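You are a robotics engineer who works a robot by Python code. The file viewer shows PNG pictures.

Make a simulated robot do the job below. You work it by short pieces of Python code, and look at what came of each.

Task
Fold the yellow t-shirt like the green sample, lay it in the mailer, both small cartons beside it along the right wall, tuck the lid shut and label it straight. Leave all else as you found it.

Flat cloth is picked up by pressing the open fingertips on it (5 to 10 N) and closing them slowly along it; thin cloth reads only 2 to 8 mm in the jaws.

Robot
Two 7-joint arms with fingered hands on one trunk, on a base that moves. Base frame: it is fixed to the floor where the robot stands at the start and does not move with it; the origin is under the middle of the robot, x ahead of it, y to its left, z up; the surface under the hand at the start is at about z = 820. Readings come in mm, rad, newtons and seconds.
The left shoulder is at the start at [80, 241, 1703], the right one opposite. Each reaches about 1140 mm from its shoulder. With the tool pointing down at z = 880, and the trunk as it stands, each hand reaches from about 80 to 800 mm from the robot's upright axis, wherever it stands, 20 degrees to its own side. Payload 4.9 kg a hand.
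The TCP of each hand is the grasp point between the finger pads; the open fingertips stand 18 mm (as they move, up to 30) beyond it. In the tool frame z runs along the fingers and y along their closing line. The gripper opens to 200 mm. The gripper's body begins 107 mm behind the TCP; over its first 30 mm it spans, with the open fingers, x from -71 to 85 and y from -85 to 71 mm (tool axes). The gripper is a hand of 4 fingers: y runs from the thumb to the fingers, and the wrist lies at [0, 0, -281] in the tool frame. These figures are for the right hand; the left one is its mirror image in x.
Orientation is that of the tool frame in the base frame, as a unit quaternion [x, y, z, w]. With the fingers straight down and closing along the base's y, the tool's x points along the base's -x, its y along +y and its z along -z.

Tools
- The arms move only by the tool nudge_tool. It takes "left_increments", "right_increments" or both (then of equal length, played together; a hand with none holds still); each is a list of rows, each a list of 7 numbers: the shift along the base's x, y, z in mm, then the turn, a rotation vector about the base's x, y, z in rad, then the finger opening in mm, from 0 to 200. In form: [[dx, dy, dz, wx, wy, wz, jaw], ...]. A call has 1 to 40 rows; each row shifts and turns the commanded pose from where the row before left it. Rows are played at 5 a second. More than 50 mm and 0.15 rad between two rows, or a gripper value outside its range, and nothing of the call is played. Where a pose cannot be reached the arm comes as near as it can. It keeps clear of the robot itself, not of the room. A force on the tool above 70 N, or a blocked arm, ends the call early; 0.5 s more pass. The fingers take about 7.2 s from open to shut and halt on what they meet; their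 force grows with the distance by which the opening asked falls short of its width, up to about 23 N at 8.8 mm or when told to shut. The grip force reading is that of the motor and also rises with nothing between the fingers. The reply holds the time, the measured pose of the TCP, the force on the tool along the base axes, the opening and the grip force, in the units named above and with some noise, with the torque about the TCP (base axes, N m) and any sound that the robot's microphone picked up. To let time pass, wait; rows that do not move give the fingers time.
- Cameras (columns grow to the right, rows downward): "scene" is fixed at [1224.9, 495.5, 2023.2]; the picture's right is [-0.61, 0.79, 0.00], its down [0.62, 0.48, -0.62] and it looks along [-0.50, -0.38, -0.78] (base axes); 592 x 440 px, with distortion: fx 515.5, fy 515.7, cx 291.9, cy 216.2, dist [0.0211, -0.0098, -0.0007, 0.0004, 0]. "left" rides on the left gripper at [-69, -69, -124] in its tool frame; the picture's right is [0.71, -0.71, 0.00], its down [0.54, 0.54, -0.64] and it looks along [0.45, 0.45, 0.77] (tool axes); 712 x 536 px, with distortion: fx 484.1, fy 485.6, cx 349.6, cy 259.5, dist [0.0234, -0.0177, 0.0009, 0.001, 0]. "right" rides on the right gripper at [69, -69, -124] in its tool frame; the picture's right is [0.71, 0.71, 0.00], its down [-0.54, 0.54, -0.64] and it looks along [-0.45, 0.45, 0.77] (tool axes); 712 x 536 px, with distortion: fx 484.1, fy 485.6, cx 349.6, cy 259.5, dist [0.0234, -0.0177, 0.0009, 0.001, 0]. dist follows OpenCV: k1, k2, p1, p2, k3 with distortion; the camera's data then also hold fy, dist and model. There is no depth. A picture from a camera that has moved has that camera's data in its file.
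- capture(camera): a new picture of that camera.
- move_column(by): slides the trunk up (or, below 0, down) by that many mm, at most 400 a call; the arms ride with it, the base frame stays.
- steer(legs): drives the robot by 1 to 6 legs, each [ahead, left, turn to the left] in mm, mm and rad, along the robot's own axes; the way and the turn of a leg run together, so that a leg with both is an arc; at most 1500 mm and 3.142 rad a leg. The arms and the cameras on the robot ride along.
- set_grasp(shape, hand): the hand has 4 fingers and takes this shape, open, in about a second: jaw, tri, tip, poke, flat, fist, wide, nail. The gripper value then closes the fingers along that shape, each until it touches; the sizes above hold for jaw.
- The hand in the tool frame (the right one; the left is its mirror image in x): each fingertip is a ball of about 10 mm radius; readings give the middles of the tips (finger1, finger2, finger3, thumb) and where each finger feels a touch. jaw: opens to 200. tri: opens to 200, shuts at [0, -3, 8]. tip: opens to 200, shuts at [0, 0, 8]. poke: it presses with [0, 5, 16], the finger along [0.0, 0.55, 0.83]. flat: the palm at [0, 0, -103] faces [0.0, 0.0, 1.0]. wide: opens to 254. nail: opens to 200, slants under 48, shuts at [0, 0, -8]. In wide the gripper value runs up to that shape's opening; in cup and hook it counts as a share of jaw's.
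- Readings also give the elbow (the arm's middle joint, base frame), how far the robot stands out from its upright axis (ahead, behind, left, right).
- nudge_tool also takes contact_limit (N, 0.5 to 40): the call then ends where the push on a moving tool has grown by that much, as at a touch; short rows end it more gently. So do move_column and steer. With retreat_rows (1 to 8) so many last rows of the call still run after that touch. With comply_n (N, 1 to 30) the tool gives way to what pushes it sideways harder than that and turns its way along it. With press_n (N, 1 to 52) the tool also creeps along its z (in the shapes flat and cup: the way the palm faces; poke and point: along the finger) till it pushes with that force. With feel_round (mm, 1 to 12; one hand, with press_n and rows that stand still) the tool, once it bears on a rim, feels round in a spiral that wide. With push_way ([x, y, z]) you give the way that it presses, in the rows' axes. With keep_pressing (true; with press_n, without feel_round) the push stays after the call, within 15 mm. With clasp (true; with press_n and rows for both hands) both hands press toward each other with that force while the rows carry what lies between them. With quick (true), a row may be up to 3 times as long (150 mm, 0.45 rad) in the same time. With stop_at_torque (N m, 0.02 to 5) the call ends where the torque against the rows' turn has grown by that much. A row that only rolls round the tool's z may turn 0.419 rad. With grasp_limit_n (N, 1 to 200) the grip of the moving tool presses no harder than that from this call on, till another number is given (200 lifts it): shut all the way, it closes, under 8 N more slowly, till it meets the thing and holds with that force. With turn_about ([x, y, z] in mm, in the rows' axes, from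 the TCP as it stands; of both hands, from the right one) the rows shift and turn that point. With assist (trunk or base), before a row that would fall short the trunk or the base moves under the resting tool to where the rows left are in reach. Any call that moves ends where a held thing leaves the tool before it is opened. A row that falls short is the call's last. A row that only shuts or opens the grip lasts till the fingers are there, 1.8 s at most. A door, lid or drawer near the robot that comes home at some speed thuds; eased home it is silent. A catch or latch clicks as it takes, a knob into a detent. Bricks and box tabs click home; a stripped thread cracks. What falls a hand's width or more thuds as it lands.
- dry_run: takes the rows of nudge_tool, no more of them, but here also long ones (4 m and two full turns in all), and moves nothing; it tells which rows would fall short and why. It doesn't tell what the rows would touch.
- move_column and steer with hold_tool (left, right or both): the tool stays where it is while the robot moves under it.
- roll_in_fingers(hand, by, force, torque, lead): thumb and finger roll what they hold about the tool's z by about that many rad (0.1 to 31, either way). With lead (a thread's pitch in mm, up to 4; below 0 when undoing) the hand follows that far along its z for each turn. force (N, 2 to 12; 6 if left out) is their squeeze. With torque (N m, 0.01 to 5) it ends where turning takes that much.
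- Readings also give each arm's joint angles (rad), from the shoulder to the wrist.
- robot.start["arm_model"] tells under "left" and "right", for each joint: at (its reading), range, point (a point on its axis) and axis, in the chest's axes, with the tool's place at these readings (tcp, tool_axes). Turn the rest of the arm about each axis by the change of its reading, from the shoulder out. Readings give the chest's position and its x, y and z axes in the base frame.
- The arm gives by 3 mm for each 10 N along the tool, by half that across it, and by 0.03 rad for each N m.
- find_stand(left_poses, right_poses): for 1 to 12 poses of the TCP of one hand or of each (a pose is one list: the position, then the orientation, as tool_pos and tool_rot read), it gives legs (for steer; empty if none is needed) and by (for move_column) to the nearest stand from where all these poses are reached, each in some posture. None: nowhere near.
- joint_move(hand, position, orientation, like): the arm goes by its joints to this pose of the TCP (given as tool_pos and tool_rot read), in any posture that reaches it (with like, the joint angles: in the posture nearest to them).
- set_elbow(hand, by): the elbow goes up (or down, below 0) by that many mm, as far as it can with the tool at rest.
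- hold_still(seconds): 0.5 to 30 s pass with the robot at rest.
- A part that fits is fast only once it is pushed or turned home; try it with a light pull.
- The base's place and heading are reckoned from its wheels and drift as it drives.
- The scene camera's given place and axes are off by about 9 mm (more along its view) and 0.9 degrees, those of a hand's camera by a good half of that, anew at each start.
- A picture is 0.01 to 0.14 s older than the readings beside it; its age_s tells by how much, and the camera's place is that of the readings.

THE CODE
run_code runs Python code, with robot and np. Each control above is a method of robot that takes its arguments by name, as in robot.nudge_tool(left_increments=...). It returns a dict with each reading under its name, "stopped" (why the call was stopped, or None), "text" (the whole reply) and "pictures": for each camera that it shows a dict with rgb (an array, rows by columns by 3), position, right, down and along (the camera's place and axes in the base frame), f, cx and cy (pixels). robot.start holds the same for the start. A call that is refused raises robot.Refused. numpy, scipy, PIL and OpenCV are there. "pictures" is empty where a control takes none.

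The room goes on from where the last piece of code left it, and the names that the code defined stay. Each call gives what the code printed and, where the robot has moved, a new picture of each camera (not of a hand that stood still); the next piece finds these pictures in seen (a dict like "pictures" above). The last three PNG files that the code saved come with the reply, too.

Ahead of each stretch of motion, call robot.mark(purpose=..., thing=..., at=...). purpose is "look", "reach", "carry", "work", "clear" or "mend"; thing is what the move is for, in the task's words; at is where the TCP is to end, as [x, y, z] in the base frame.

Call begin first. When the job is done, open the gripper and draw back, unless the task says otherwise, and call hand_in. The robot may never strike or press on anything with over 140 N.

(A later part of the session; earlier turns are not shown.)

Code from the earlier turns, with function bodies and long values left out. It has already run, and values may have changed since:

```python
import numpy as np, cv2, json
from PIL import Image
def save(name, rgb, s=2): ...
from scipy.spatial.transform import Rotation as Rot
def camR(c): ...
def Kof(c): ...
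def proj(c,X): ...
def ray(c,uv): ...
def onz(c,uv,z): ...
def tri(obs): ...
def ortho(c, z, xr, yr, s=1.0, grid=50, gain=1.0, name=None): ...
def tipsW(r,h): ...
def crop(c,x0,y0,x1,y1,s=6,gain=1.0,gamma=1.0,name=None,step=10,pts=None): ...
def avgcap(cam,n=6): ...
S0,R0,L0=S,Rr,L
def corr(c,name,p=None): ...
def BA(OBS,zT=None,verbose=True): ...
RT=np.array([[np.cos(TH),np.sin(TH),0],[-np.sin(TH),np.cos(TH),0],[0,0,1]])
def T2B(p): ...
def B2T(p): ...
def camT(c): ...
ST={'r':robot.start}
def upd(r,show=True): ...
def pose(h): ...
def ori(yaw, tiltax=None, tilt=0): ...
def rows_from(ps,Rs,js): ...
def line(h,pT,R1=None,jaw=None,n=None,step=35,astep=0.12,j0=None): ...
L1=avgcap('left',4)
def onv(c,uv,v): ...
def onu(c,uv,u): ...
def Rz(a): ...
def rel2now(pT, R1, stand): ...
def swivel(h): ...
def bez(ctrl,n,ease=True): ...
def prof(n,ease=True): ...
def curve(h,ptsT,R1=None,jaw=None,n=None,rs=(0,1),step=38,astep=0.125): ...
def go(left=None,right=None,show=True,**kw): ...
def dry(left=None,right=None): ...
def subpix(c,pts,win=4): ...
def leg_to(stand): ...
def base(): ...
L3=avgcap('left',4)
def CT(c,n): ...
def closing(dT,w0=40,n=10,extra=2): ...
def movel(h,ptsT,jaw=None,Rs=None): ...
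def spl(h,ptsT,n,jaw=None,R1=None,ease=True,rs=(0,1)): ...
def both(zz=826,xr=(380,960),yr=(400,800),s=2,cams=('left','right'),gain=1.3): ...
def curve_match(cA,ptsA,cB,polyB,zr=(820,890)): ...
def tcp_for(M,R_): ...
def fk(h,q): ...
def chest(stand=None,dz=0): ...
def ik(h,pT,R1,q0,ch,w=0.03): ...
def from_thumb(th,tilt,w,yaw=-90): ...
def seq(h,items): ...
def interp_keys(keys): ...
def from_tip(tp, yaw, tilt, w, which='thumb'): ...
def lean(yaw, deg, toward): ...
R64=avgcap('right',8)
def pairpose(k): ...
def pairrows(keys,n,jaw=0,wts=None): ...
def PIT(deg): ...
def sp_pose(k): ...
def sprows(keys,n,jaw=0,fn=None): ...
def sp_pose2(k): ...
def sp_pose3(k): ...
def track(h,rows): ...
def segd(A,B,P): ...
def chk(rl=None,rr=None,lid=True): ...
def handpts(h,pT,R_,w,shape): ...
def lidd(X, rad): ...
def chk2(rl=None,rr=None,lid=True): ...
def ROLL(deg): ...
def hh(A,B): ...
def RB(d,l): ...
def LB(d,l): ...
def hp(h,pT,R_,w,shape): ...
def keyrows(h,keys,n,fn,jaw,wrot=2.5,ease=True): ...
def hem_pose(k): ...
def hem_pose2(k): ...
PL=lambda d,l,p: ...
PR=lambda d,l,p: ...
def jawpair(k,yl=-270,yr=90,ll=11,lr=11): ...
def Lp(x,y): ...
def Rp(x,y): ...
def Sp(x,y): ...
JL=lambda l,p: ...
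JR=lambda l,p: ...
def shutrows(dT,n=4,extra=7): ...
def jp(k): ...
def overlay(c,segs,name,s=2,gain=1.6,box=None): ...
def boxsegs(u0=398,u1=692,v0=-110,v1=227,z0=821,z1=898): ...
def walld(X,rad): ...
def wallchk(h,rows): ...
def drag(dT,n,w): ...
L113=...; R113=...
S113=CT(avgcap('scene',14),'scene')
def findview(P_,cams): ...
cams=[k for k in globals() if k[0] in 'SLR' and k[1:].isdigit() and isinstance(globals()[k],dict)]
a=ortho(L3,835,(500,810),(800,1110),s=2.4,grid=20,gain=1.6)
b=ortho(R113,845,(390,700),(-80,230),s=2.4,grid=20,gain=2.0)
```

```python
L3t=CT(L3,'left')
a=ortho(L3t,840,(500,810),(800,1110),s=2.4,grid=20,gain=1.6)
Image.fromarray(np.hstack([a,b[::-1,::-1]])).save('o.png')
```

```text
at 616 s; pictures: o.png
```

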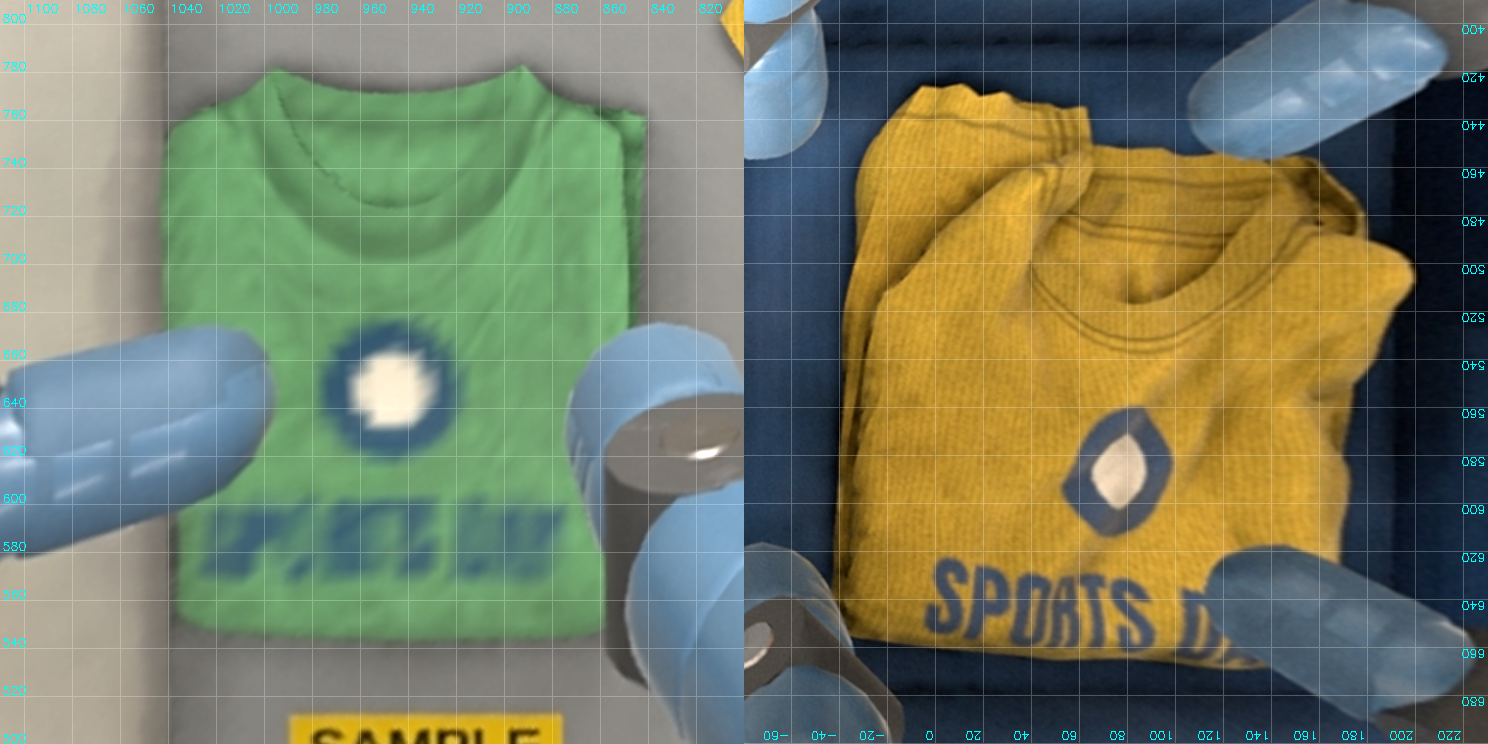

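```python
def Lq(x,y): return (200+x/3.6,110+y/3.6)
def Rq(x,y): return (160+x/3.4,90+y/3.4)
for nm,l,r in [('ring centre',Lq(760,530),Rq(455,560)),('neck front',Lq(453,505),Rq(752,600)),('collar right tip',Lq(190,605),Rq(1035,528)),('wing corner',Lq(95,512),Rq(1115,530)),
               ('left shoulder',Lq(352,197),Rq(775,900)),('left HPS',Lq(272,215),Rq(845,800)),('hem left',Lq(110,135),Rq(880,855)),('T of text',Lq(945,530),Rq(272,520))]:
    print(nm,tri([(L113,l),(R113,r)]))
# dense heights by plane sweep
def sweep(cA,cB,ur,vr,zs,s=1.0,win=15):
    sc=[]
    for z in zs:
        A=cv2.cvtColor(ortho(cA,z,ur,vr,s=s,grid=0,gain=2),cv2.COLOR_RGB2GRAY).astype(np.float32); B=cv2.cvtColor(ortho(cB,z,ur,vr,s=s,grid=0,gain=2),cv2.COLOR_RGB2GRAY).astype(np.float32)
        A-=cv2.GaussianBlur(A,(0,0),4*s); B-=cv2.GaussianBlur(B,(0,0),4*s)
        f=lambda X: cv2.GaussianBlur(X,(0,0),win*s/2)
        sc.append(f(A*B)/np.sqrt(f(A*A)*f(B*B)+1e-3))
    sc=np.array(sc); return np.array(zs)[sc.argmax(0)],sc.max(0)
Z,Q=sweep(L113,R113,(420,680),(-50,200),list(range(824,885,2)))
for i in range(10,260,20): print(680-i,' '.join(f'{Z[i,j]:4d}' if Q[i,j]>0.45 else '   .' for j in range(10,250,20)))
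print('v  ',' '.join(f'{200-j:4d}' for j in range(10,250,20)))
```

```text
ring centre (array([586.4,  75.3, 846.7]), [0.1, 0.1])
neck front (array([516.4,  84.7, 847.2]), [0.6, 0.6])
collar right tip (array([454.3,  57.9, 850.2]), [1.1, 1.1])
wing corner (array([431.5,  71.5, 832.9]), [1.5, 1.5])
left shoulder (array([504. , 174.3, 865.2]), [2.2, 2.2])
left HPS (array([485.9, 157.8, 844. ]), [2.0, 2.0])
hem left (array([466.8, 178.2, 847.7]), [10.3, 10.3])
T of text (array([630.6,  69.2, 841. ]), [0.1, 0.1])
670    .    .    .    .  840  838  848  834  836  838    .    .
650    .    .    .    .    .    .  854    .  830    .    .    .
630    .    .    .    .    .    .  844  864  842    .    .    .
610  834  842    .    .    .  840  848  850    .    .    .    .
590    .  844    .    .    .  844  850    .    .    .    .    .
570  844  844    .    .    .  846  852  856    .    .    .  834
550    .    .  864    .    .    .  854    .    .    .    .  834
530    .    .    .    .    .  848  846    .    .    .    .    .
510    .    .    .    .  840  840    .    .    .    .  846    .
490    .    .    .  838  838  834  838    .    .    .    .  832
470    .    .    .  830  830  834    .    .    .    .    .    .
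450    .    .    .  828  828  828    .    .    .    .    .    .
430    .    .    .    .  828  834  834  828  838  858    .    .
v    190  170  150  130  110   90   70   50   30   10  -10  -30
at 616 s; pictures: none, as the robot has not moved
```

```python
pr=B2T(pose('right')[0])
YR=lambda y,l,p: PIT(p)*lean(y,l,(0,-1))
n=11; js=[float(max(76,112-5*(i+1))) for i in range(n)]
rr=keyrows('right',[(*pr,45,0,2),(555,-150,1005,22,1,1),(578,-192,965,2,2,0)],n,YR,js)
ok=chk2(None,rr) and wallchk('right',rr)>4
if ok:
    robot.mark(purpose='reach',thing='small black carton',at=list(map(float,T2B((578,-190,845)))))
    go(None,rr)
    R114=CT(avgcap('right',8),'right'); S114=CT(avgcap('scene',6),'scene')
    save('a.png',np.clip(R114['rgb']*1.5,0,255),2)
    ortho(R114,849,(480,820),(-280,-20),s=3,grid=20,gain=1.6,name='o.png')
```

```text
right n 11 elbow v -494 -441 end [ 368. -494. 1453.] lid 115 err 0.0 step 15 0.081
hand-hand 191 at 0 hand-lid {'left': 95, 'right': 33} lowest {'left': 996, 'right': 943}
right wall gap 57 at 10 end 57
t 619.0 stopped None
["right joints allow a turn about the tool's z of: [4.538, -2.618]", 'stops so far: 2']
left T [ 530.3  235.  1019.8] F [-1.   0.2 -0.6] w 112.1 gf 0.1 elb [ 434.8  594.9 1512. ]
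right T [ 577.3 -192.   964.6] F [-1.9  0.7 -1.4] w 74.9 gf 0.1 elb [ 364.1 -497.1 1453. ]
at 619 s; pictures: scene, right, a.png, o.png
```

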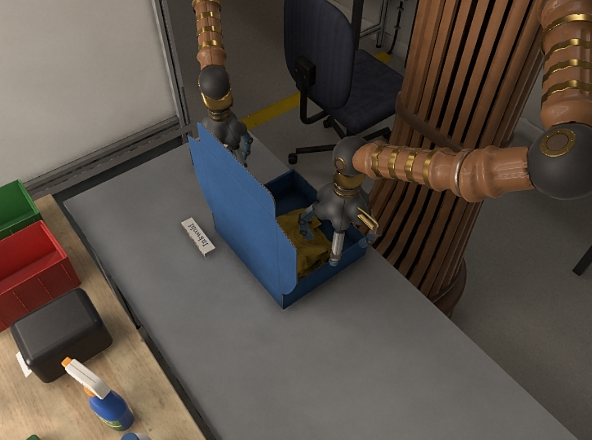

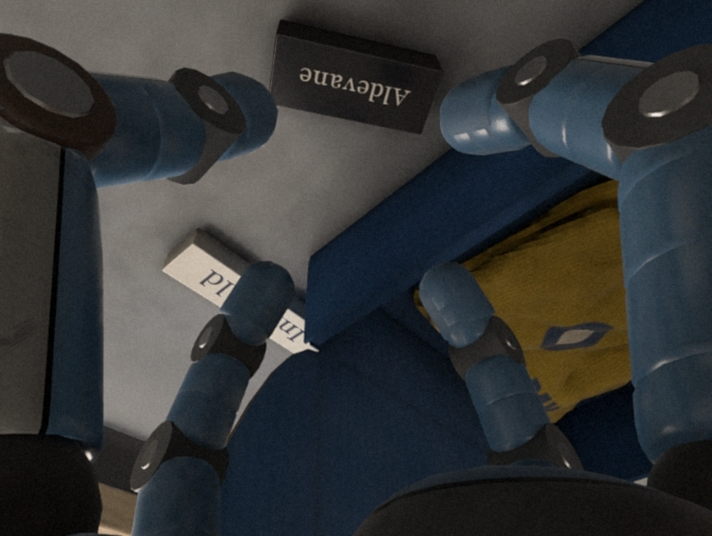

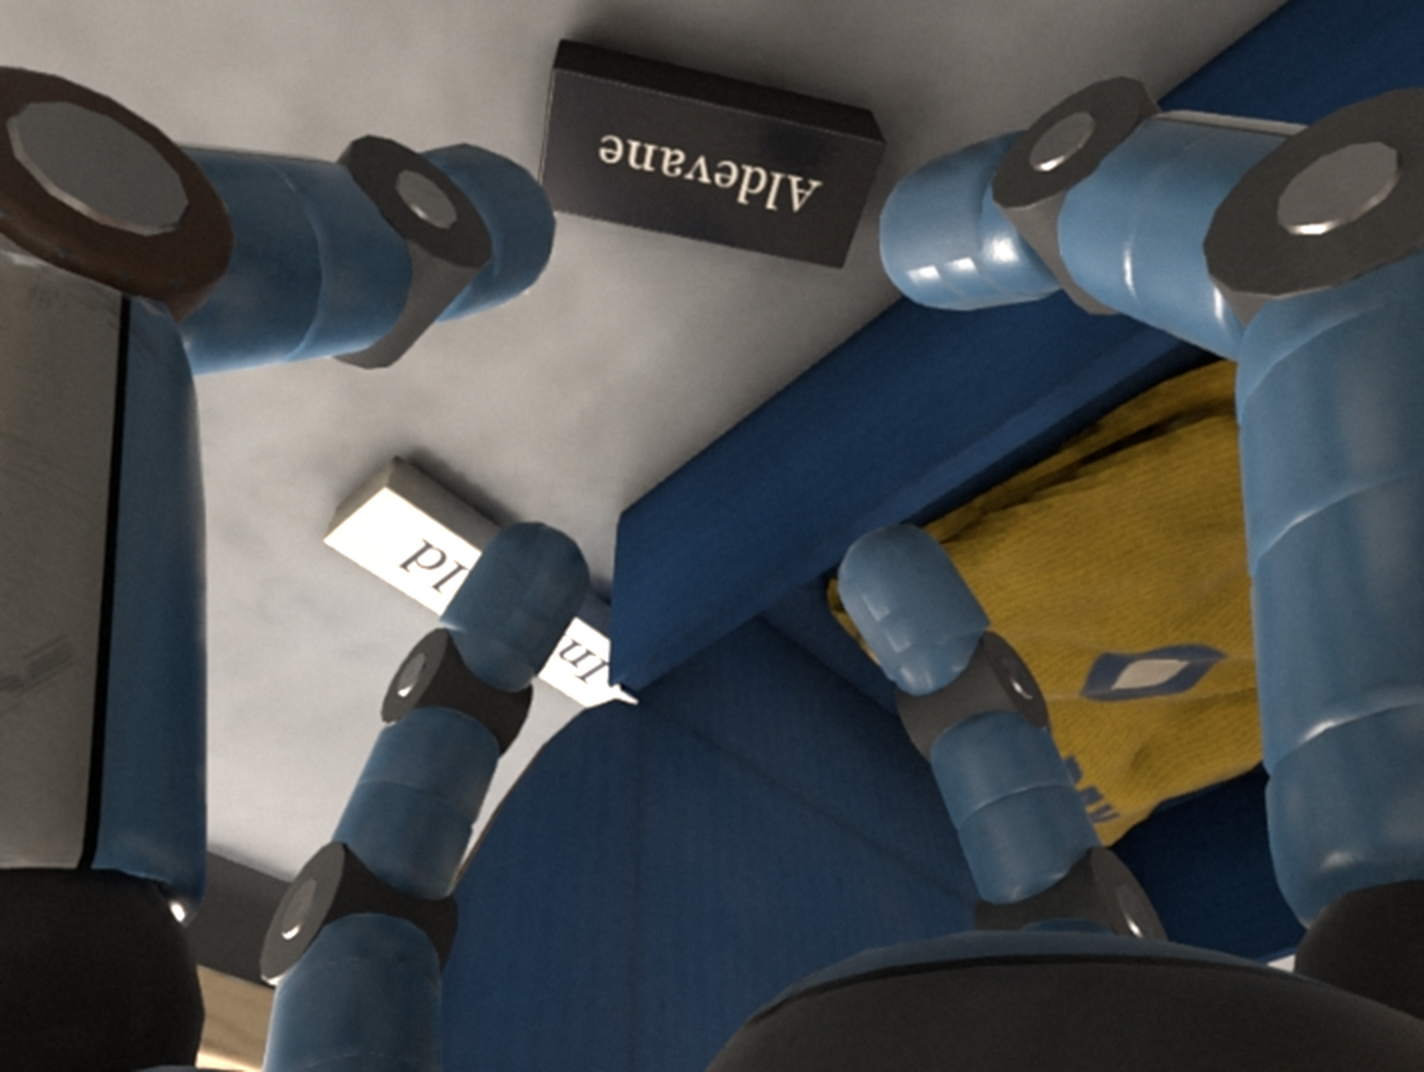

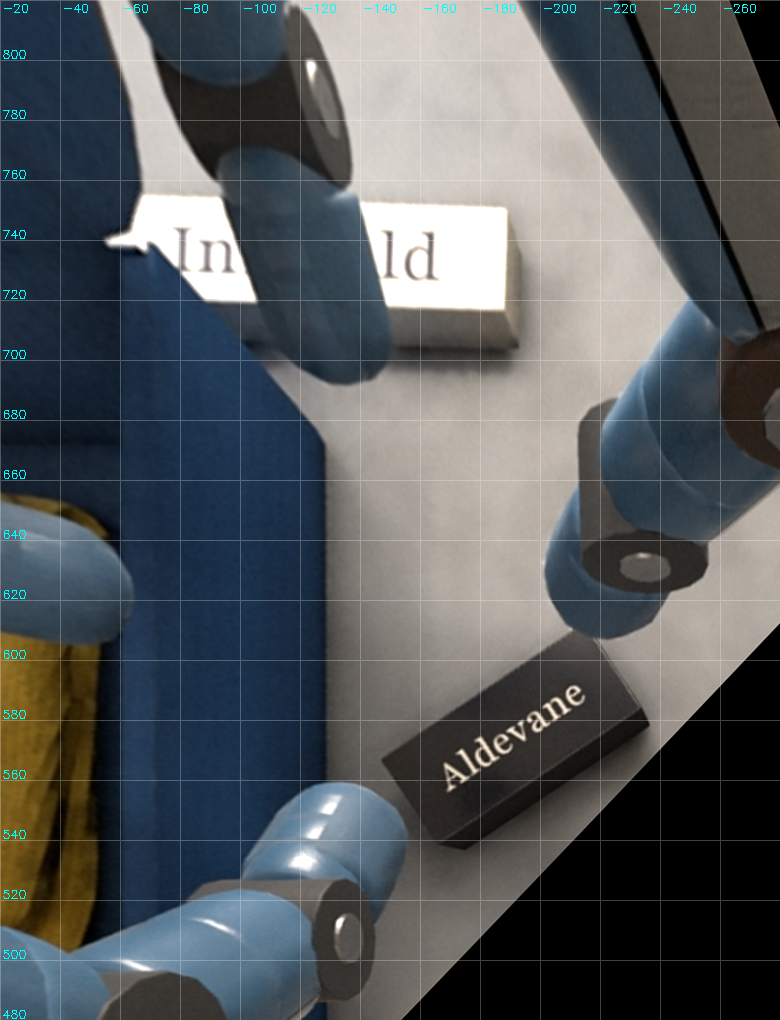

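```python
def vheight(c,top,bot,zb=820.8):
    B_=onz(c,[bot],zb)[0]; o=np.array(c['position']); d=ray(c,[top])[0]
    t=((B_[:2]-o[:2])@d[:2])/(d[:2]@d[:2]); return B_,np.round(o+d*t,1)
crop(R114,255,5,460,145,s=6,gain=2.5,name='a.png',step=10); crop(R114,150,215,330,365,s=6,gain=1.0,name='b.png',step=10)
print(vheight(R114,(276.5,34.5),(281,20.5)),vheight(R114,(442,70),(435.5,55)))
print(vheight(R114,(193,242),(198.5,228.5)))
```

```text
(array([ 586. , -232.1,  820.8]), array([ 586.1, -232.4,  843.2])) (array([ 539.1, -163.6,  820.8]), array([ 539.2, -163.6,  842.1]))
(array([ 726.9, -183. ,  820.8]), array([ 727.1, -183.6,  835.6]))
at 619 s; pictures: a.png, b.png
```

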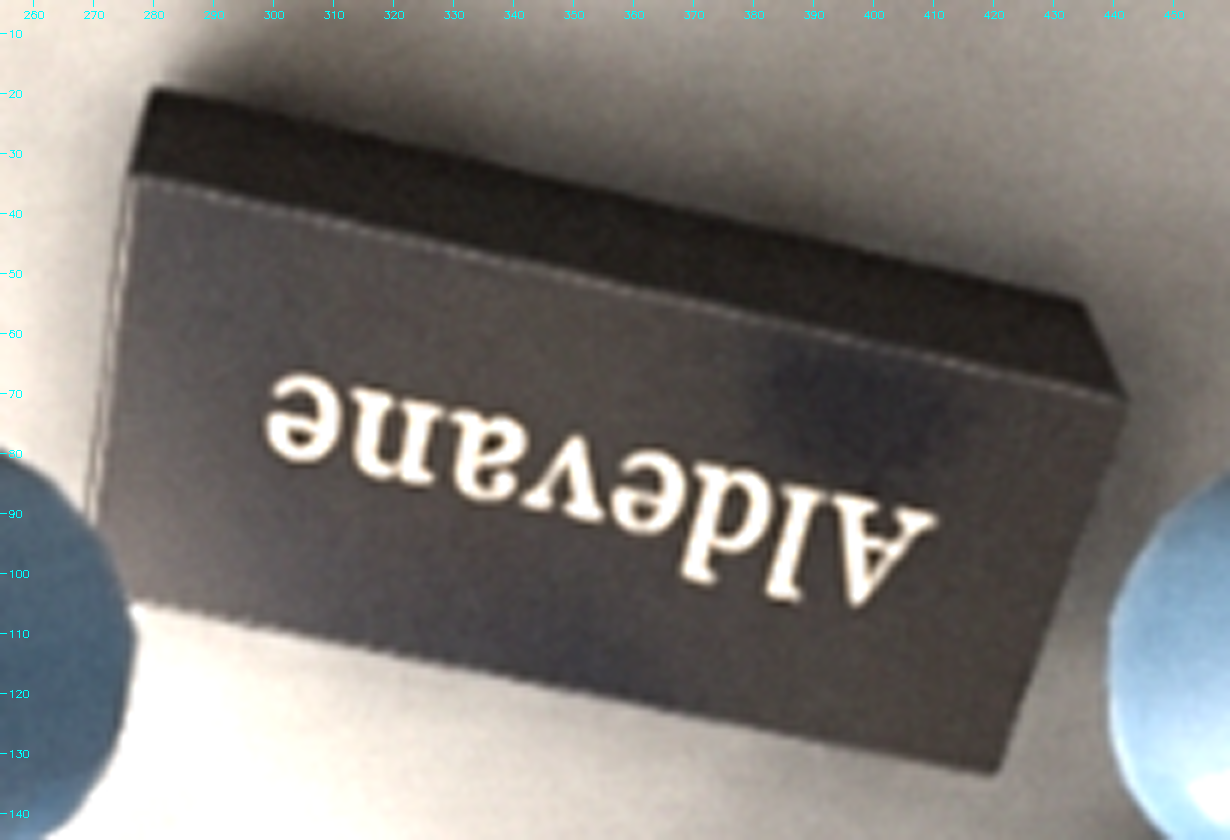

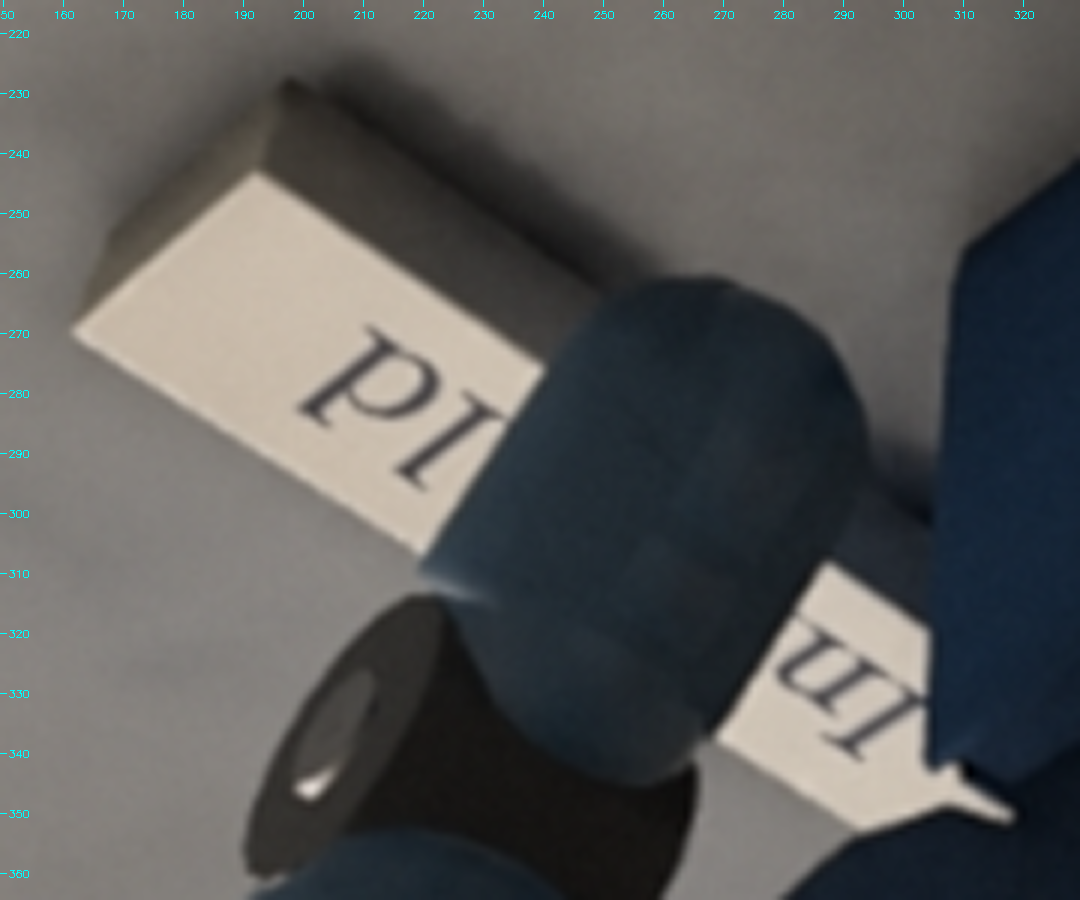

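```python
Cb=onz(R114,[(276.5,33.5),(442.5,70.5),(420.5,133.3)],843.5); print(Cb)
eb=(Cb[0]-Cb[1])[:2]; Lb=np.linalg.norm(eb); eb/=Lb; nb=np.array([-eb[1],eb[0]]); Wb=abs((Cb[2]-Cb[1])[:2]@nb)
cb=(Cb[0][:2]+Cb[2][:2])/2; ang=np.degrees(np.arctan2(eb[1],eb[0])); print(cb,Lb,Wb,ang)
Cw=onz(R114,[(192,243),(161.5,270),(287,308),(269,337.5)],836.8); print(Cw)
yawb=45+ang; Rg=YR(yawb,3.5,0); tipc=np.r_[cb+5*eb,835.5]; pg=tipc-(Rg.apply([0,0,8]))@RT; print(pg)
pr=B2T(pose('right')[0])
rr=keyrows('right',[(*pr,2,2,0),(pg[0],pg[1]-5,915,yawb,3,0),(pg[0],pg[1]-1,870,yawb,3.5,0),(*pg,yawb,3.5,0)],11,YR,72)
print(chk2(None,rr),wallchk('right',rr))
```

```text
[[ 585.7 -232.7  843.5]
 [ 539.  -163.9  843.5]
 [ 567.9 -144.4  843.5]]
[ 576.8  -188.55] 83.15245035475505 34.86331416130327 -55.83216019660908
[[ 727.3 -184.   836.8]
 [ 762.6 -184.5  836.8]
 [ 730.1  -97.4  836.8]
 [ 766.1  -84.4  836.8]]
[ 579.60809524 -193.17536803  843.48507839]
right n 11 elbow v -494 -456 end [ 352. -456. 1369.] lid 116 err 0.0 step 14 0.064
hand-hand 287 at 0 hand-lid {'left': 95, 'right': 36} lowest {'left': 996, 'right': 821}
right wall gap 5 at 9 end 5
True 5
at 619 s; pictures: scene
```

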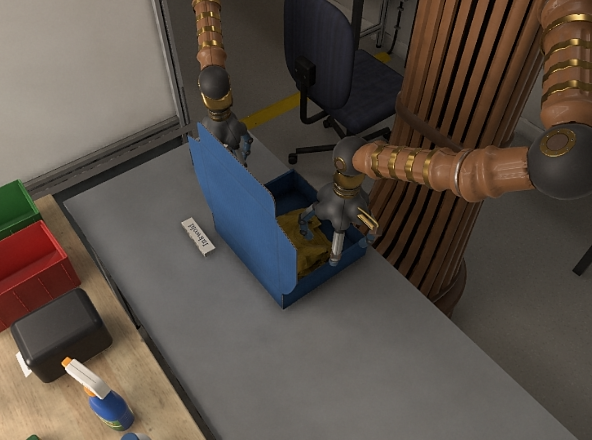

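```python
crop(L113,270,425,430,536,s=7,gain=1.8,name='a.png',step=10)
print(onz(L113,[(299,455),(371,440),(400,478)],820.8))
crop(S114,205,112,250,168,s=16,gain=1.3,name='b.png',step=10);
print(vheight(L113,(297,507),(299,455)),vheight(L113,(374,494),(371,440)))
```

```text
[[ 466.5 -311.8  820.8]
 [ 565.2 -274.6  820.8]
 [ 612.  -390.9  820.8]]
(array([ 466.5, -311.8,  820.8]), array([ 467.6, -311.9,  888.8])) (array([ 565.2, -274.6,  820.8]), array([ 564.9, -274.6,  890.3]))
at 619 s; pictures: a.png, b.png
```

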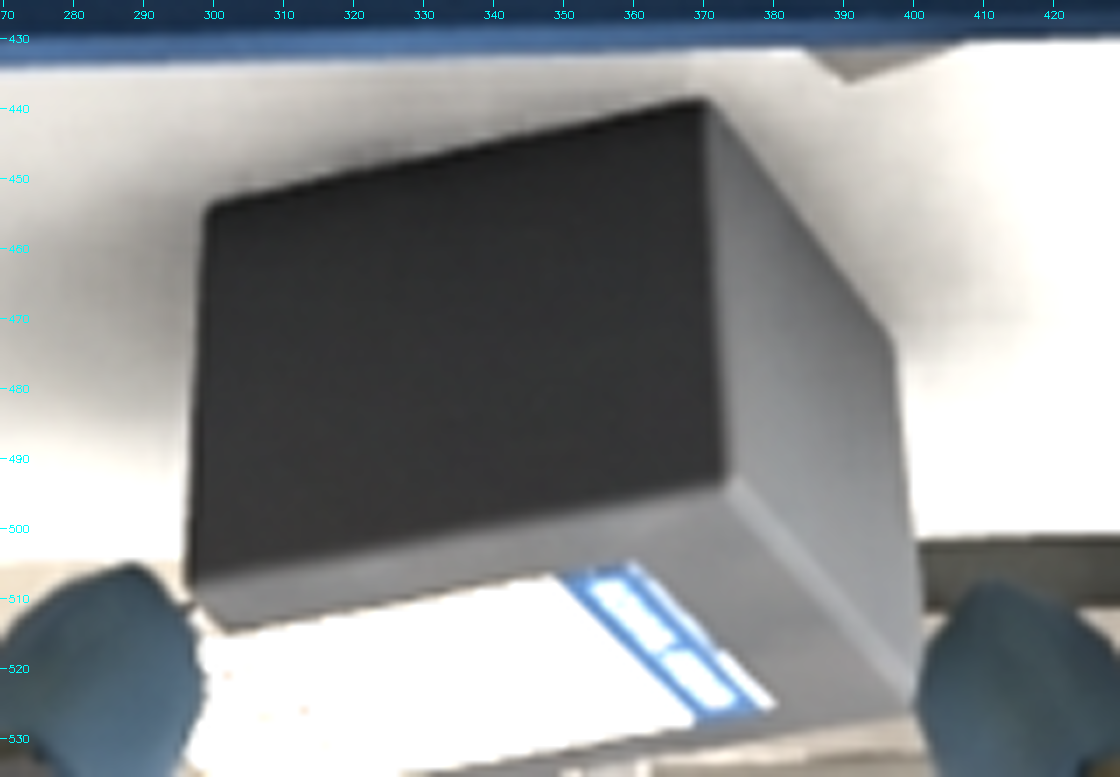

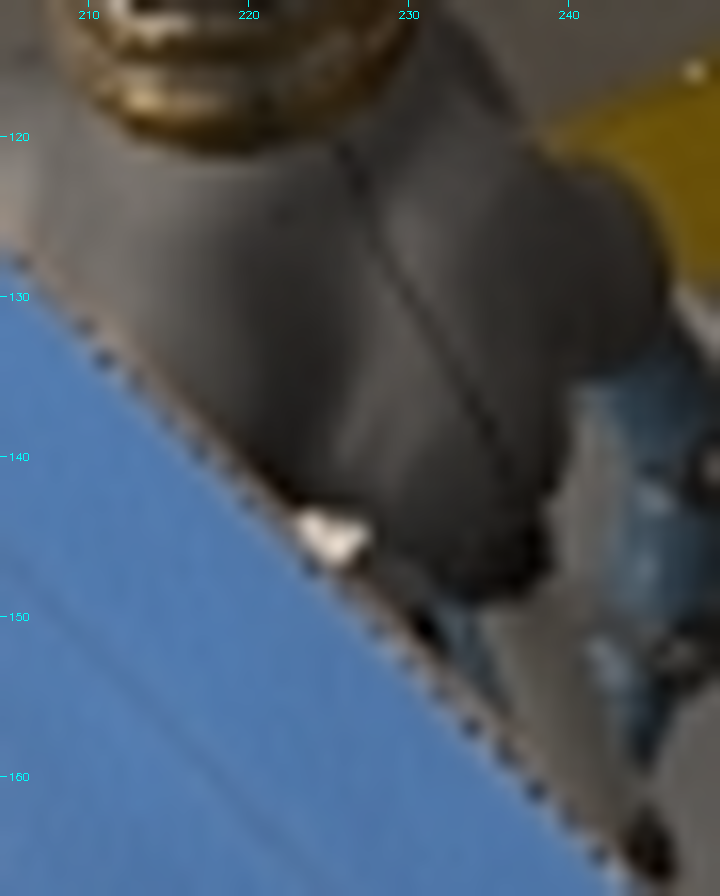

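```python
def toolpt(c,px,h,axis,val):
    p,R_=pose(h); o=R_.inv().apply(T2B(np.array(c['position']))-p); d=R_.inv().apply(T2B(ray(c,[px])[0]))
    t=(val-o[axis])/d[axis]; return np.round(o+d*t,1)
for nm,px in [('PIP disc',(45,83)),('DIP disc',(212,98)),('tip',(245,110)),('PIP outer edge',(20,35))]:
    print(nm,[toolpt(R114,px,'right',0,x_).tolist() for x_ in (0,9)])
print(ST['r']['right_fingertips'])
print(findview(np.array([(565,-275,890),(565,-275,821),(466,-312,890)],float),[k for k in cams if int(k[1:])>=60]))
R0t=CT(R0,'right'); print(np.round(R0t['position']),proj(R0t,[(565,-275,890),(466,-312,890)]))
save('a.png',np.clip(np.asarray(R64['rgb'],float)*1.4,0,255),2); save('b.png',np.clip(np.asarray(R0['rgb'],float)*1.4,0,255),2)
```

```text
PIP disc [[0.0, -85.0, -33.4], [9.0, -82.6, -46.0]]
DIP disc [[0.0, -58.0, 7.1], [9.0, -59.4, -11.1]]
tip [[0.0, -48.3, 15.2], [9.0, -51.0, -4.2]]
PIP outer edge [[0.0, -93.8, -25.2], [9.0, -90.3, -39.0]]
[[47.2, 0.0, 7.7], [0.3, 48.4, 7.7], [-48.5, 0.2, 8.7], [-0.3, -47.3, 8.6]]
[('S60', 1559), ('S61', 1559), ('S62', 1559), ('R62', 375), ('S63', 1559), ('S64', 1559), ('R64', 377), ('S65', 1559), ('S66', 1559), ('S67', 1559), ('S68', 1559), ('L68', 843), ('S69', 1559), ('S70', 1559), ('S71', 1559), ('S72', 1559), ('L72', 525), ('L73', 538), ('S75', 1559), ('S76', 1559), ('S77', 1559), ('S78', 1559), ('S79', 1559), ('S80', 1559), ('S81', 1559), ('S82', 1559), ('S83', 1559), ('S84', 1559), ('S86', 1559), ('S87', 1559), ('S89', 1677), ('S93', 1677), ('S94', 1677), ('S95', 1677), ('S96', 1677), ('S99', 1677), ('S100', 1677), ('L100', 1032), ('S101', 1677), ('L101', 942), ('S102', 1677), ('S103', 1677), ('S104', 1677), ('S105', 1677), ('S106', 1677), ('S107', 1677), ('S108', 1677), ('S109', 1677), ('S110', 1677), ('S111', 1677), ('S112',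 1677), ('S113', 1677), ('L113', 684)]
[ 560. -490. 1215.] [[490.27726059 171.98755558]
 [616.55754026  58.73622198]]
at 619 s; pictures: a.png, b.png
```

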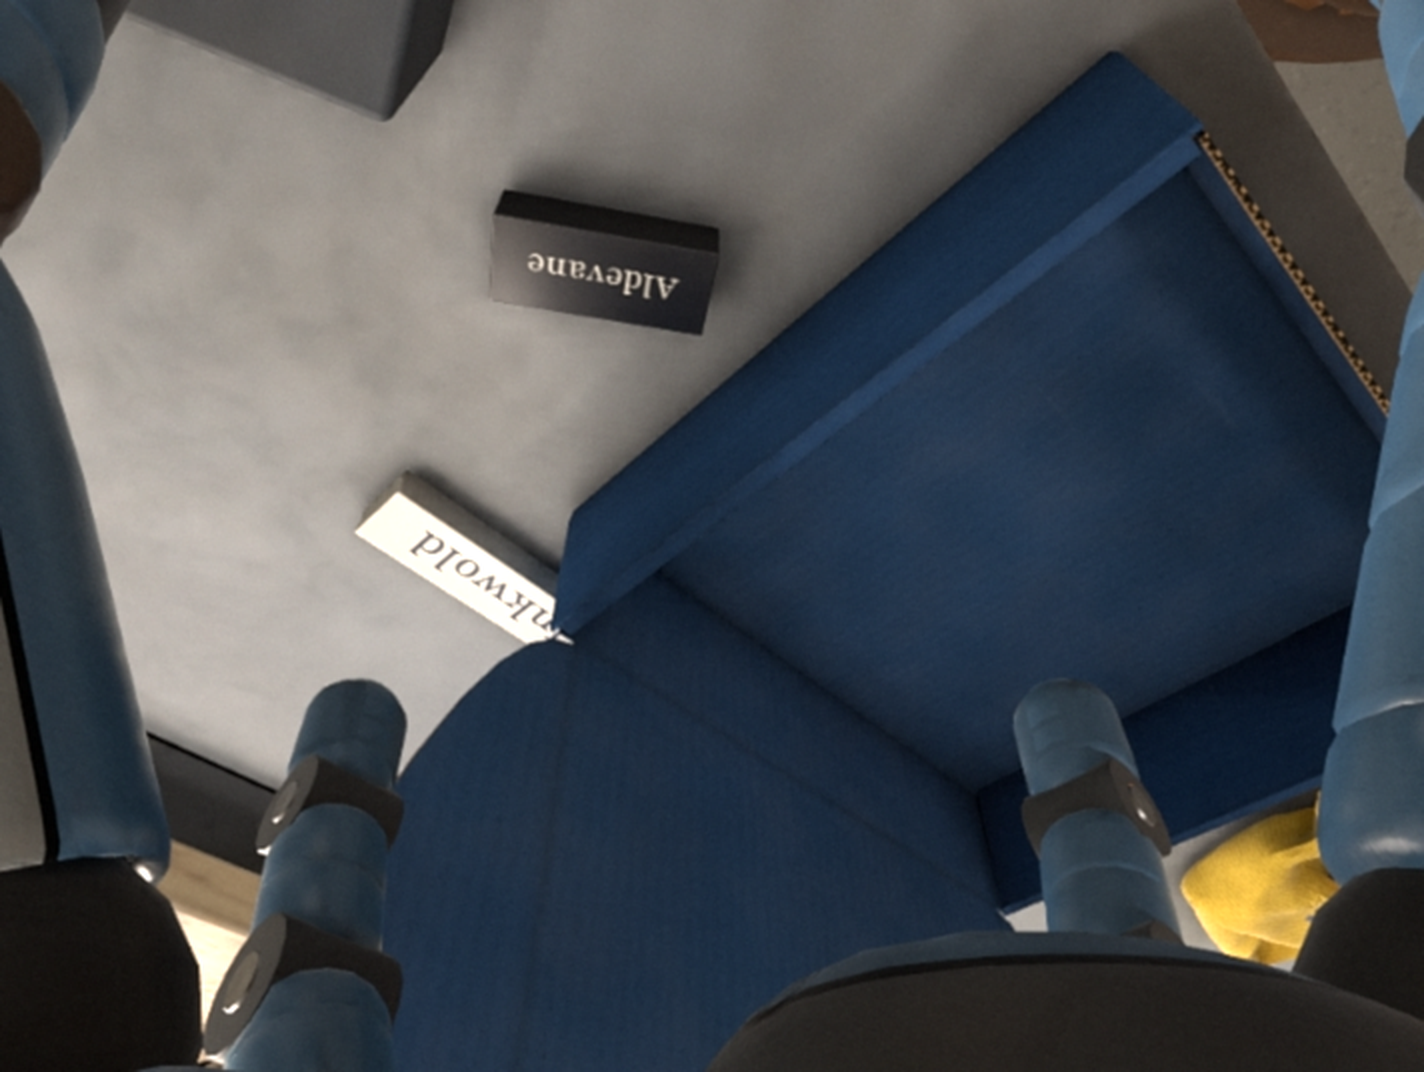

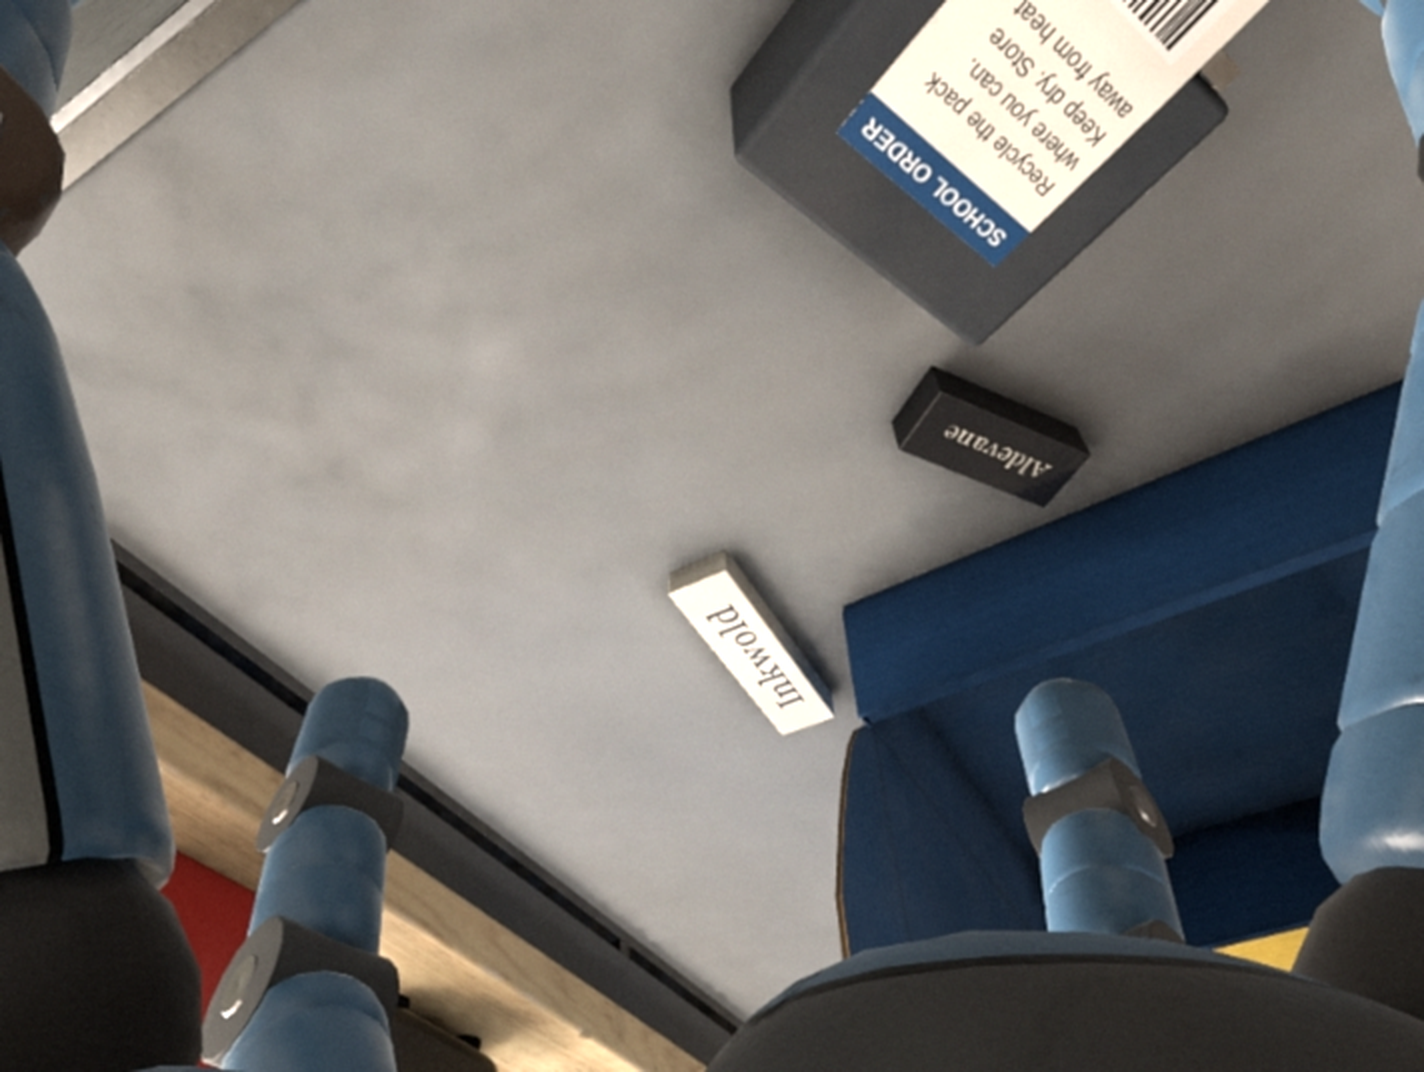

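```python
for w_,th,f1,thd,f1d in [(75,(45,83),(668,93),(212,98),(532,70)),(60,(78,98),(637,107),(235,113),(505,88)),(42,(117,118),(598,128),(263,137),(478,110)),(4,(232,200),(497,202),(332,195),(410,177))]:
    print(w_,'thumb PIP',toolpt(R114,th,'right',0,10),'DIP',toolpt(R114,thd,'right',0,9),'| f1 PIP',toolpt(R114,f1,'right',1,-10),'DIP',toolpt(R114,f1d,'right',1,-9))
print('open200 f2 PIP',toolpt(R114,(1000,800),'right',0,10) if 0 else '', toolpt(R114,(119,492),'right',1,-10), toolpt(R114,(142,401),'right',1,-9))
print('dispenser corner',tri([(R0t,(489,172)),(R64,(193,60)),(L113,(374,494))]),tri([(R0t,(614,55)),(L113,(297,507))]))
print(onz(R0t,[(489,172),(614,55),(368,77)],890))
```

```text
75 thumb PIP [ 10.  -82.4 -47.4] DIP [  9.  -59.4 -11.1] | f1 PIP [ 79.8 -10.  -46.4] DIP [66.7 -9.  -6.9]
60 thumb PIP [ 10.  -77.8 -45.4] DIP [  9.  -53.   -9.3] | f1 PIP [ 75.4 -10.  -44.7] DIP [59.7 -9.  -5.2]
42 thumb PIP [ 10.  -71.6 -43.4] DIP [  9.  -44.2  -9.6] | f1 PIP [ 69.1 -10.  -43.2] DIP [51.7 -9.  -5.2]
4 thumb PIP [ 10.  -46.9 -42.8] DIP [  9.  -19.6  -9.7] | f1 PIP [ 47.7 -10.  -44.1] DIP [ 28.4  -9.  -10.4]
open200 f2 PIP  [-96.3 -10.  -55. ] [-109.6   -9.   -15.5]
dispenser corner (array([ 540.4, -345.4,  882.8]), [67.1, 82.3, 34.4]) (array([ 466.9, -314.3,  888. ]), [0.5, 0.5])
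[[ 565.8 -275.5  890. ]
 [ 466.9 -315.3  890. ]
 [ 609.2 -385.2  890. ]]
at 619 s; pictures: none, as the robot has not moved
```

```python
def handpts(h,pT,R_,w,shape):
    m=1 if h=='right' else -1; P=[]
    def fing(d,t):
        d=np.array(d,float); tip=d*t[0]+[0,0,t[1]]; base=d*55+[0,0,-105]
        if t[0]<125:
            ww=2*(t[0]-10); mid=d*np.interp(ww,[0,4,42,60,75,130,200],[45,47,70,76,81,92,98])+[0,0,np.interp(ww,[0,75,200],[-43,-46,-55])]
            dip=d*(t[0]+np.interp(ww,[0,42,75,130,200],[14,17,16,9,0]))+[0,0,t[1]-np.interp(ww,[0,75,200],[17,17,23])]
        else: mid=d*108+[0,0,-55]; dip=(tip*0.62+mid*0.38)
        P.append((tip,10)); P.append((dip,11))
        for s in (.33,.66,1): P.append((dip+(mid-dip)*s,11))
        for s in (.25,.5,.75,1): P.append((mid+(base-mid)*s,12))
    for d in ((0,1,0),(0,-1,0)): fing(d,(w/2+10,8))
    for d in ((1,0,0),(-1,0,0)): fing(d,(146,-14) if (shape=='tip' and w>0) else ((116,6) if shape=='tip' else (w/2+10,8)))
    P+=[(np.array([0,0,-140.]),60),(np.array([0,0,-215.]),45),(np.array([0,0,-290.]),55),(np.array([69*m,-69,-128.]),20)]
    for d in ((0,1,0),(0,-1,0),(1,0,0),(-1,0,0)): P.append((np.array(d)*47.+[0,0,-135],27))
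    X=np.array([p for p,_ in P]); return pT+R_.apply(X)@RT,np.array([q for _,q in P])
DP0=np.array([566,-275.5]); DE1=np.array([466.9,-315.3])-DP0; DE2=np.array([609.2,-385.2])-DP0
def dispd(X,rad):
    l1,l2=np.linalg.norm(DE1),np.linalg.norm(DE2); a=(X[:,:2]-DP0)@DE1/l1; b=(X[:,:2]-DP0)@DE2/l2
    da=np.maximum(0,np.maximum(-a,a-l1-45)); db=np.maximum(0,np.maximum(-b,b-l2)); dz=np.maximum(0,X[:,2]-892)
    return (np.sqrt(da**2+db**2+dz**2)-rad).min()
def dispchk(h,rows):
    p,R_=pose(h); out=[]
    for x in rows:
        p=p+np.array(x[:3]); R_=Rot.from_rotvec(x[3:6])*R_
        out.append(round(dispd(*handpts(h,B2T(p),R_,x[6],ST['r'][h+'_shape']))))
    print(h,'dispenser gap',min(out),'at',int(np.argmin(out))); return min(out)
pr=B2T(pose('right')[0]); n=13; js=[float(max(14,75-5.6*(i+1))) for i in range(n)]
rr=keyrows('right',[(*pr,2,2,0),(577,-190,925,-6,1,0),(577,-189,885,yawb,0,0),(577,-189,865,yawb,0,0)],n,YR,js)
r2=[[0,0,-2,0,0,0,14]]+[[0,0,0,0,0,0,14]]*4+drag((42,-28,0),8,14)
print(chk2(None,rr+r2),wallchk('right',rr+r2),dispchk('right',rr+r2))
for P_ in [(619,-217),(622,-220)]:
    A=handpts('right',np.array([*P_,843.]),YR(yawb,0,0),72,'jaw'); print(P_,round(walld(*A)),round(dispd(*A)),round(lidd(*A)))
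```

```text
right n 26 elbow v -493 -448 end [ 374. -448. 1386.] lid 84 err 0.0 step 9 0.031
hand-hand 273 at 0 hand-lid {'left': 88, 'right': 24} lowest {'left': 998, 'right': 845}
right wall gap 17 at 13 end 45
right dispenser gap 22 at 20
True 17 22
(619, -217) 17 17 24
(622, -220) 20 18 23
at 619 s; pictures: scene
```

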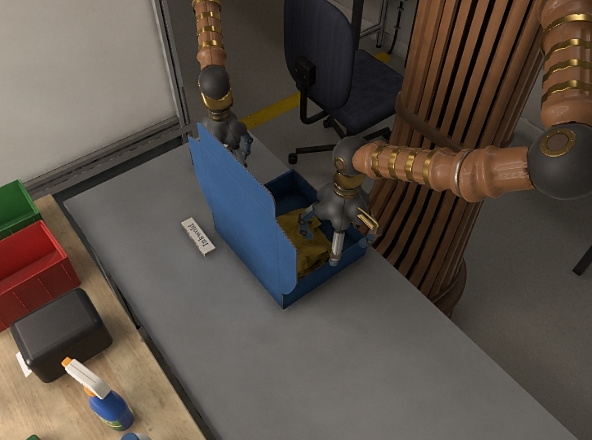

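```python
go(None,rr,show=False)
robot.mark(purpose='work',thing='small black carton (slide it clear of the dispenser)',at=list(map(float,T2B((617,-215,861)))))
r2=[[0,0,-2,0,0,0,14]]+[[0,0,0,0,0,0,14]]*4+drag((40,-26,0),8,14)
go(None,r2,press_n=4)
print(ST['r'].get('right_touch'),[B2T(t) for t in tipsW(ST['r'],'right')])
R115=CT(avgcap('right',6),'right'); save('a.png',np.clip(R115['rgb']*1.6,0,255),1.6)
```

```text
t 625.0 stopped None
["right joints allow a turn about the tool's z of: [4.189, -2.618]", 'stops so far: 2']
left T [ 529.9  235.6 1019.9] F [-1.8  0.3 -0.2] w 112.1 gf 0.0 elb [ 434.8  594.9 1512. ]
right T [ 616.2 -213.6  862.7] F [-1.1  3.2  3.1] w 14.8 gf 0.1 elb [ 369.  -450.5 1384. ]
[[15.2, 1.5, 18.9], [3.8, 14.4, 18.8], None, None] [array([ 598.8, -211.8,  854.2]), array([ 617.9, -198.2,  854.8]), array([ 633.2, -217.3,  856. ]), array([ 614.2, -230.4,  854.7])]
at 625 s; pictures: scene, right, a.png
```

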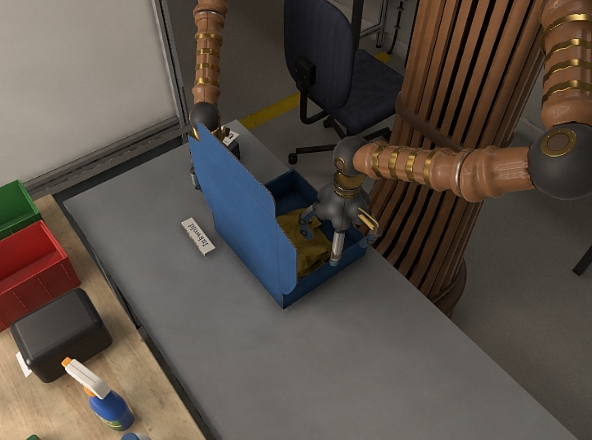

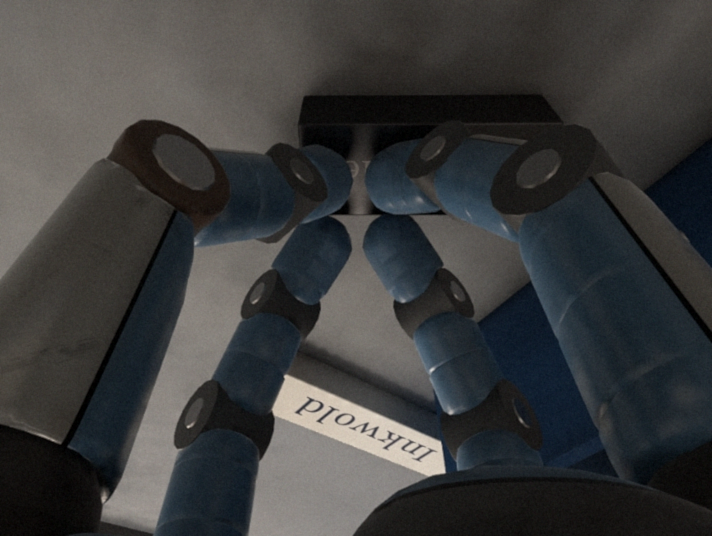

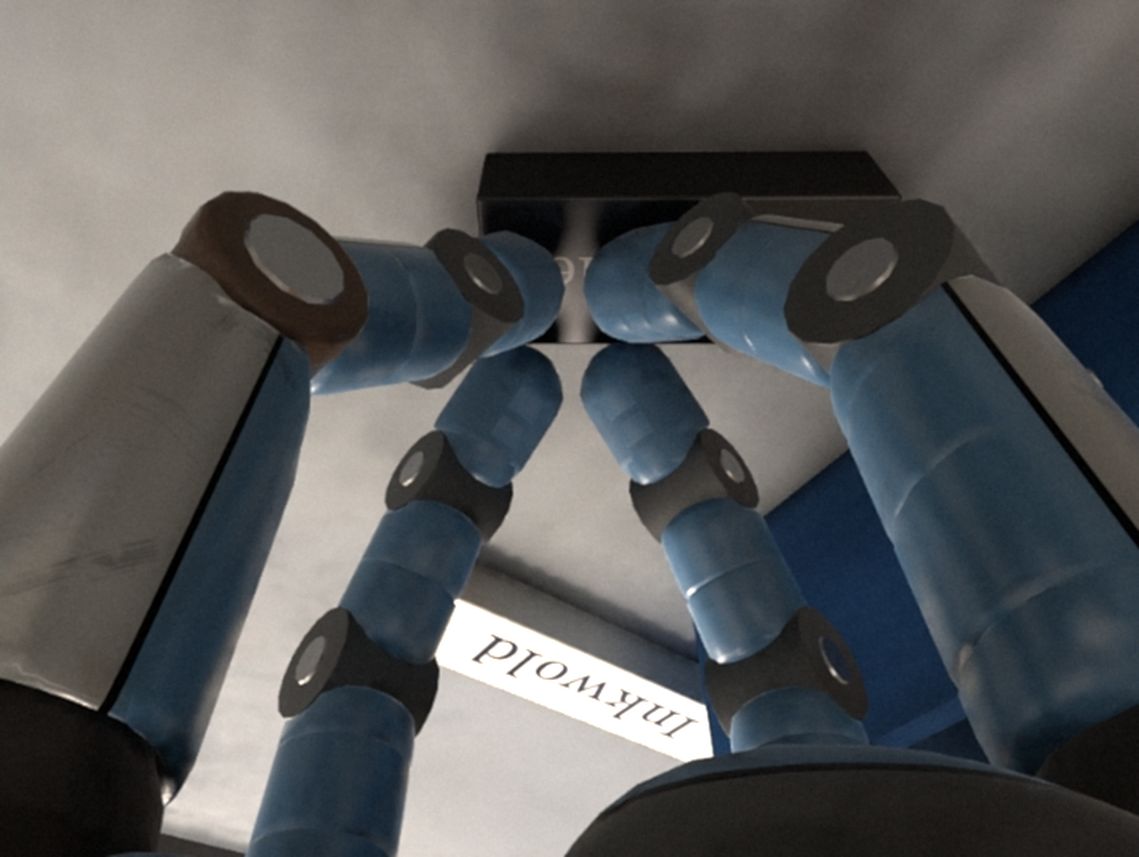

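```python
B_=onz(R115,[(486/1.6,153/1.6),(866/1.6,151/1.6)],820.8); T_=onz(R115,[(477/1.6,199/1.6),(901/1.6,197/1.6),(620/1.6,343/1.6)],843.7); print(B_,T_)
eb=(T_[0]-T_[1])[:2]; eb/=np.linalg.norm(eb); nb=np.array([-eb[1],eb[0]]); cb=(T_[0][:2]+T_[1][:2])/2+nb*17.4; print(cb,np.degrees(np.arctan2(eb[1],eb[0])),(T_[2]-T_[1])[:2]@nb)
for s_ in (0,5,10):
  for w_ in (66,72):
    P_=cb+s_*eb; A=handpts('right',np.array([*P_,843.]),YR(yawb,0,0),w_,'jaw'); print(s_,w_,np.round(P_),round(walld(*A)),round(dispd(*A)),round(lidd(*A)))
```

```text
[[ 603.8 -245.   820.8]
 [ 556.6 -177.   820.8]] [[ 603.9 -244.9  843.7]
 [ 556.6 -176.9  843.7]
 [ 615.2 -200.9  843.7]]
[ 594.53417865 -200.96409338] -55.177979637401975 34.401787928385815
0 66 [ 595. -201.] 3 1 35
0 72 [ 595. -201.] 1 0 35
5 66 [ 597. -205.] 7 2 36
5 72 [ 597. -205.] 5 1 36
10 66 [ 600. -209.] 12 3 36
10 72 [ 600. -209.] 10 2 36
at 625 s; pictures: none, as the robot has not moved
```

```python
r2=[[0,0,0,0,0,0,14]]*3+drag((19,-10,0),6,14)
ok=chk2(None,r2)
go(None,r2,press_n=7)
print(ST['r'].get('right_touch'))
R116=CT(avgcap('right',6),'right'); save('a.png',np.clip(R116['rgb']*1.6,0,255),1.6)
```

```text
right n 9 elbow v -447 -442 end [ 378. -442. 1384.] lid 75 err 0.0 step 5 0.0
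hand-hand 314 at 0 hand-lid {'left': 88, 'right': 15} lowest {'left': 998, 'right': 845}
t 627.3 stopped None
["right joints allow a turn about the tool's z of: [4.189, -2.443]", 'stops so far: 2']
left T [ 530.   235.5 1019.8] F [-1.7  0.3 -0.2] w 112.1 gf 0.1 elb [ 434.8  594.9 1512. ]
right T [ 635.6 -223.9  862.3] F [-3.3  1.2  4. ] w 14.0 gf 0.0 elb [ 374.9 -445.  1385. ]
[[15.1, 1.5, 19.1], None, None, None]
at 627 s; pictures: scene, right, a.png
```

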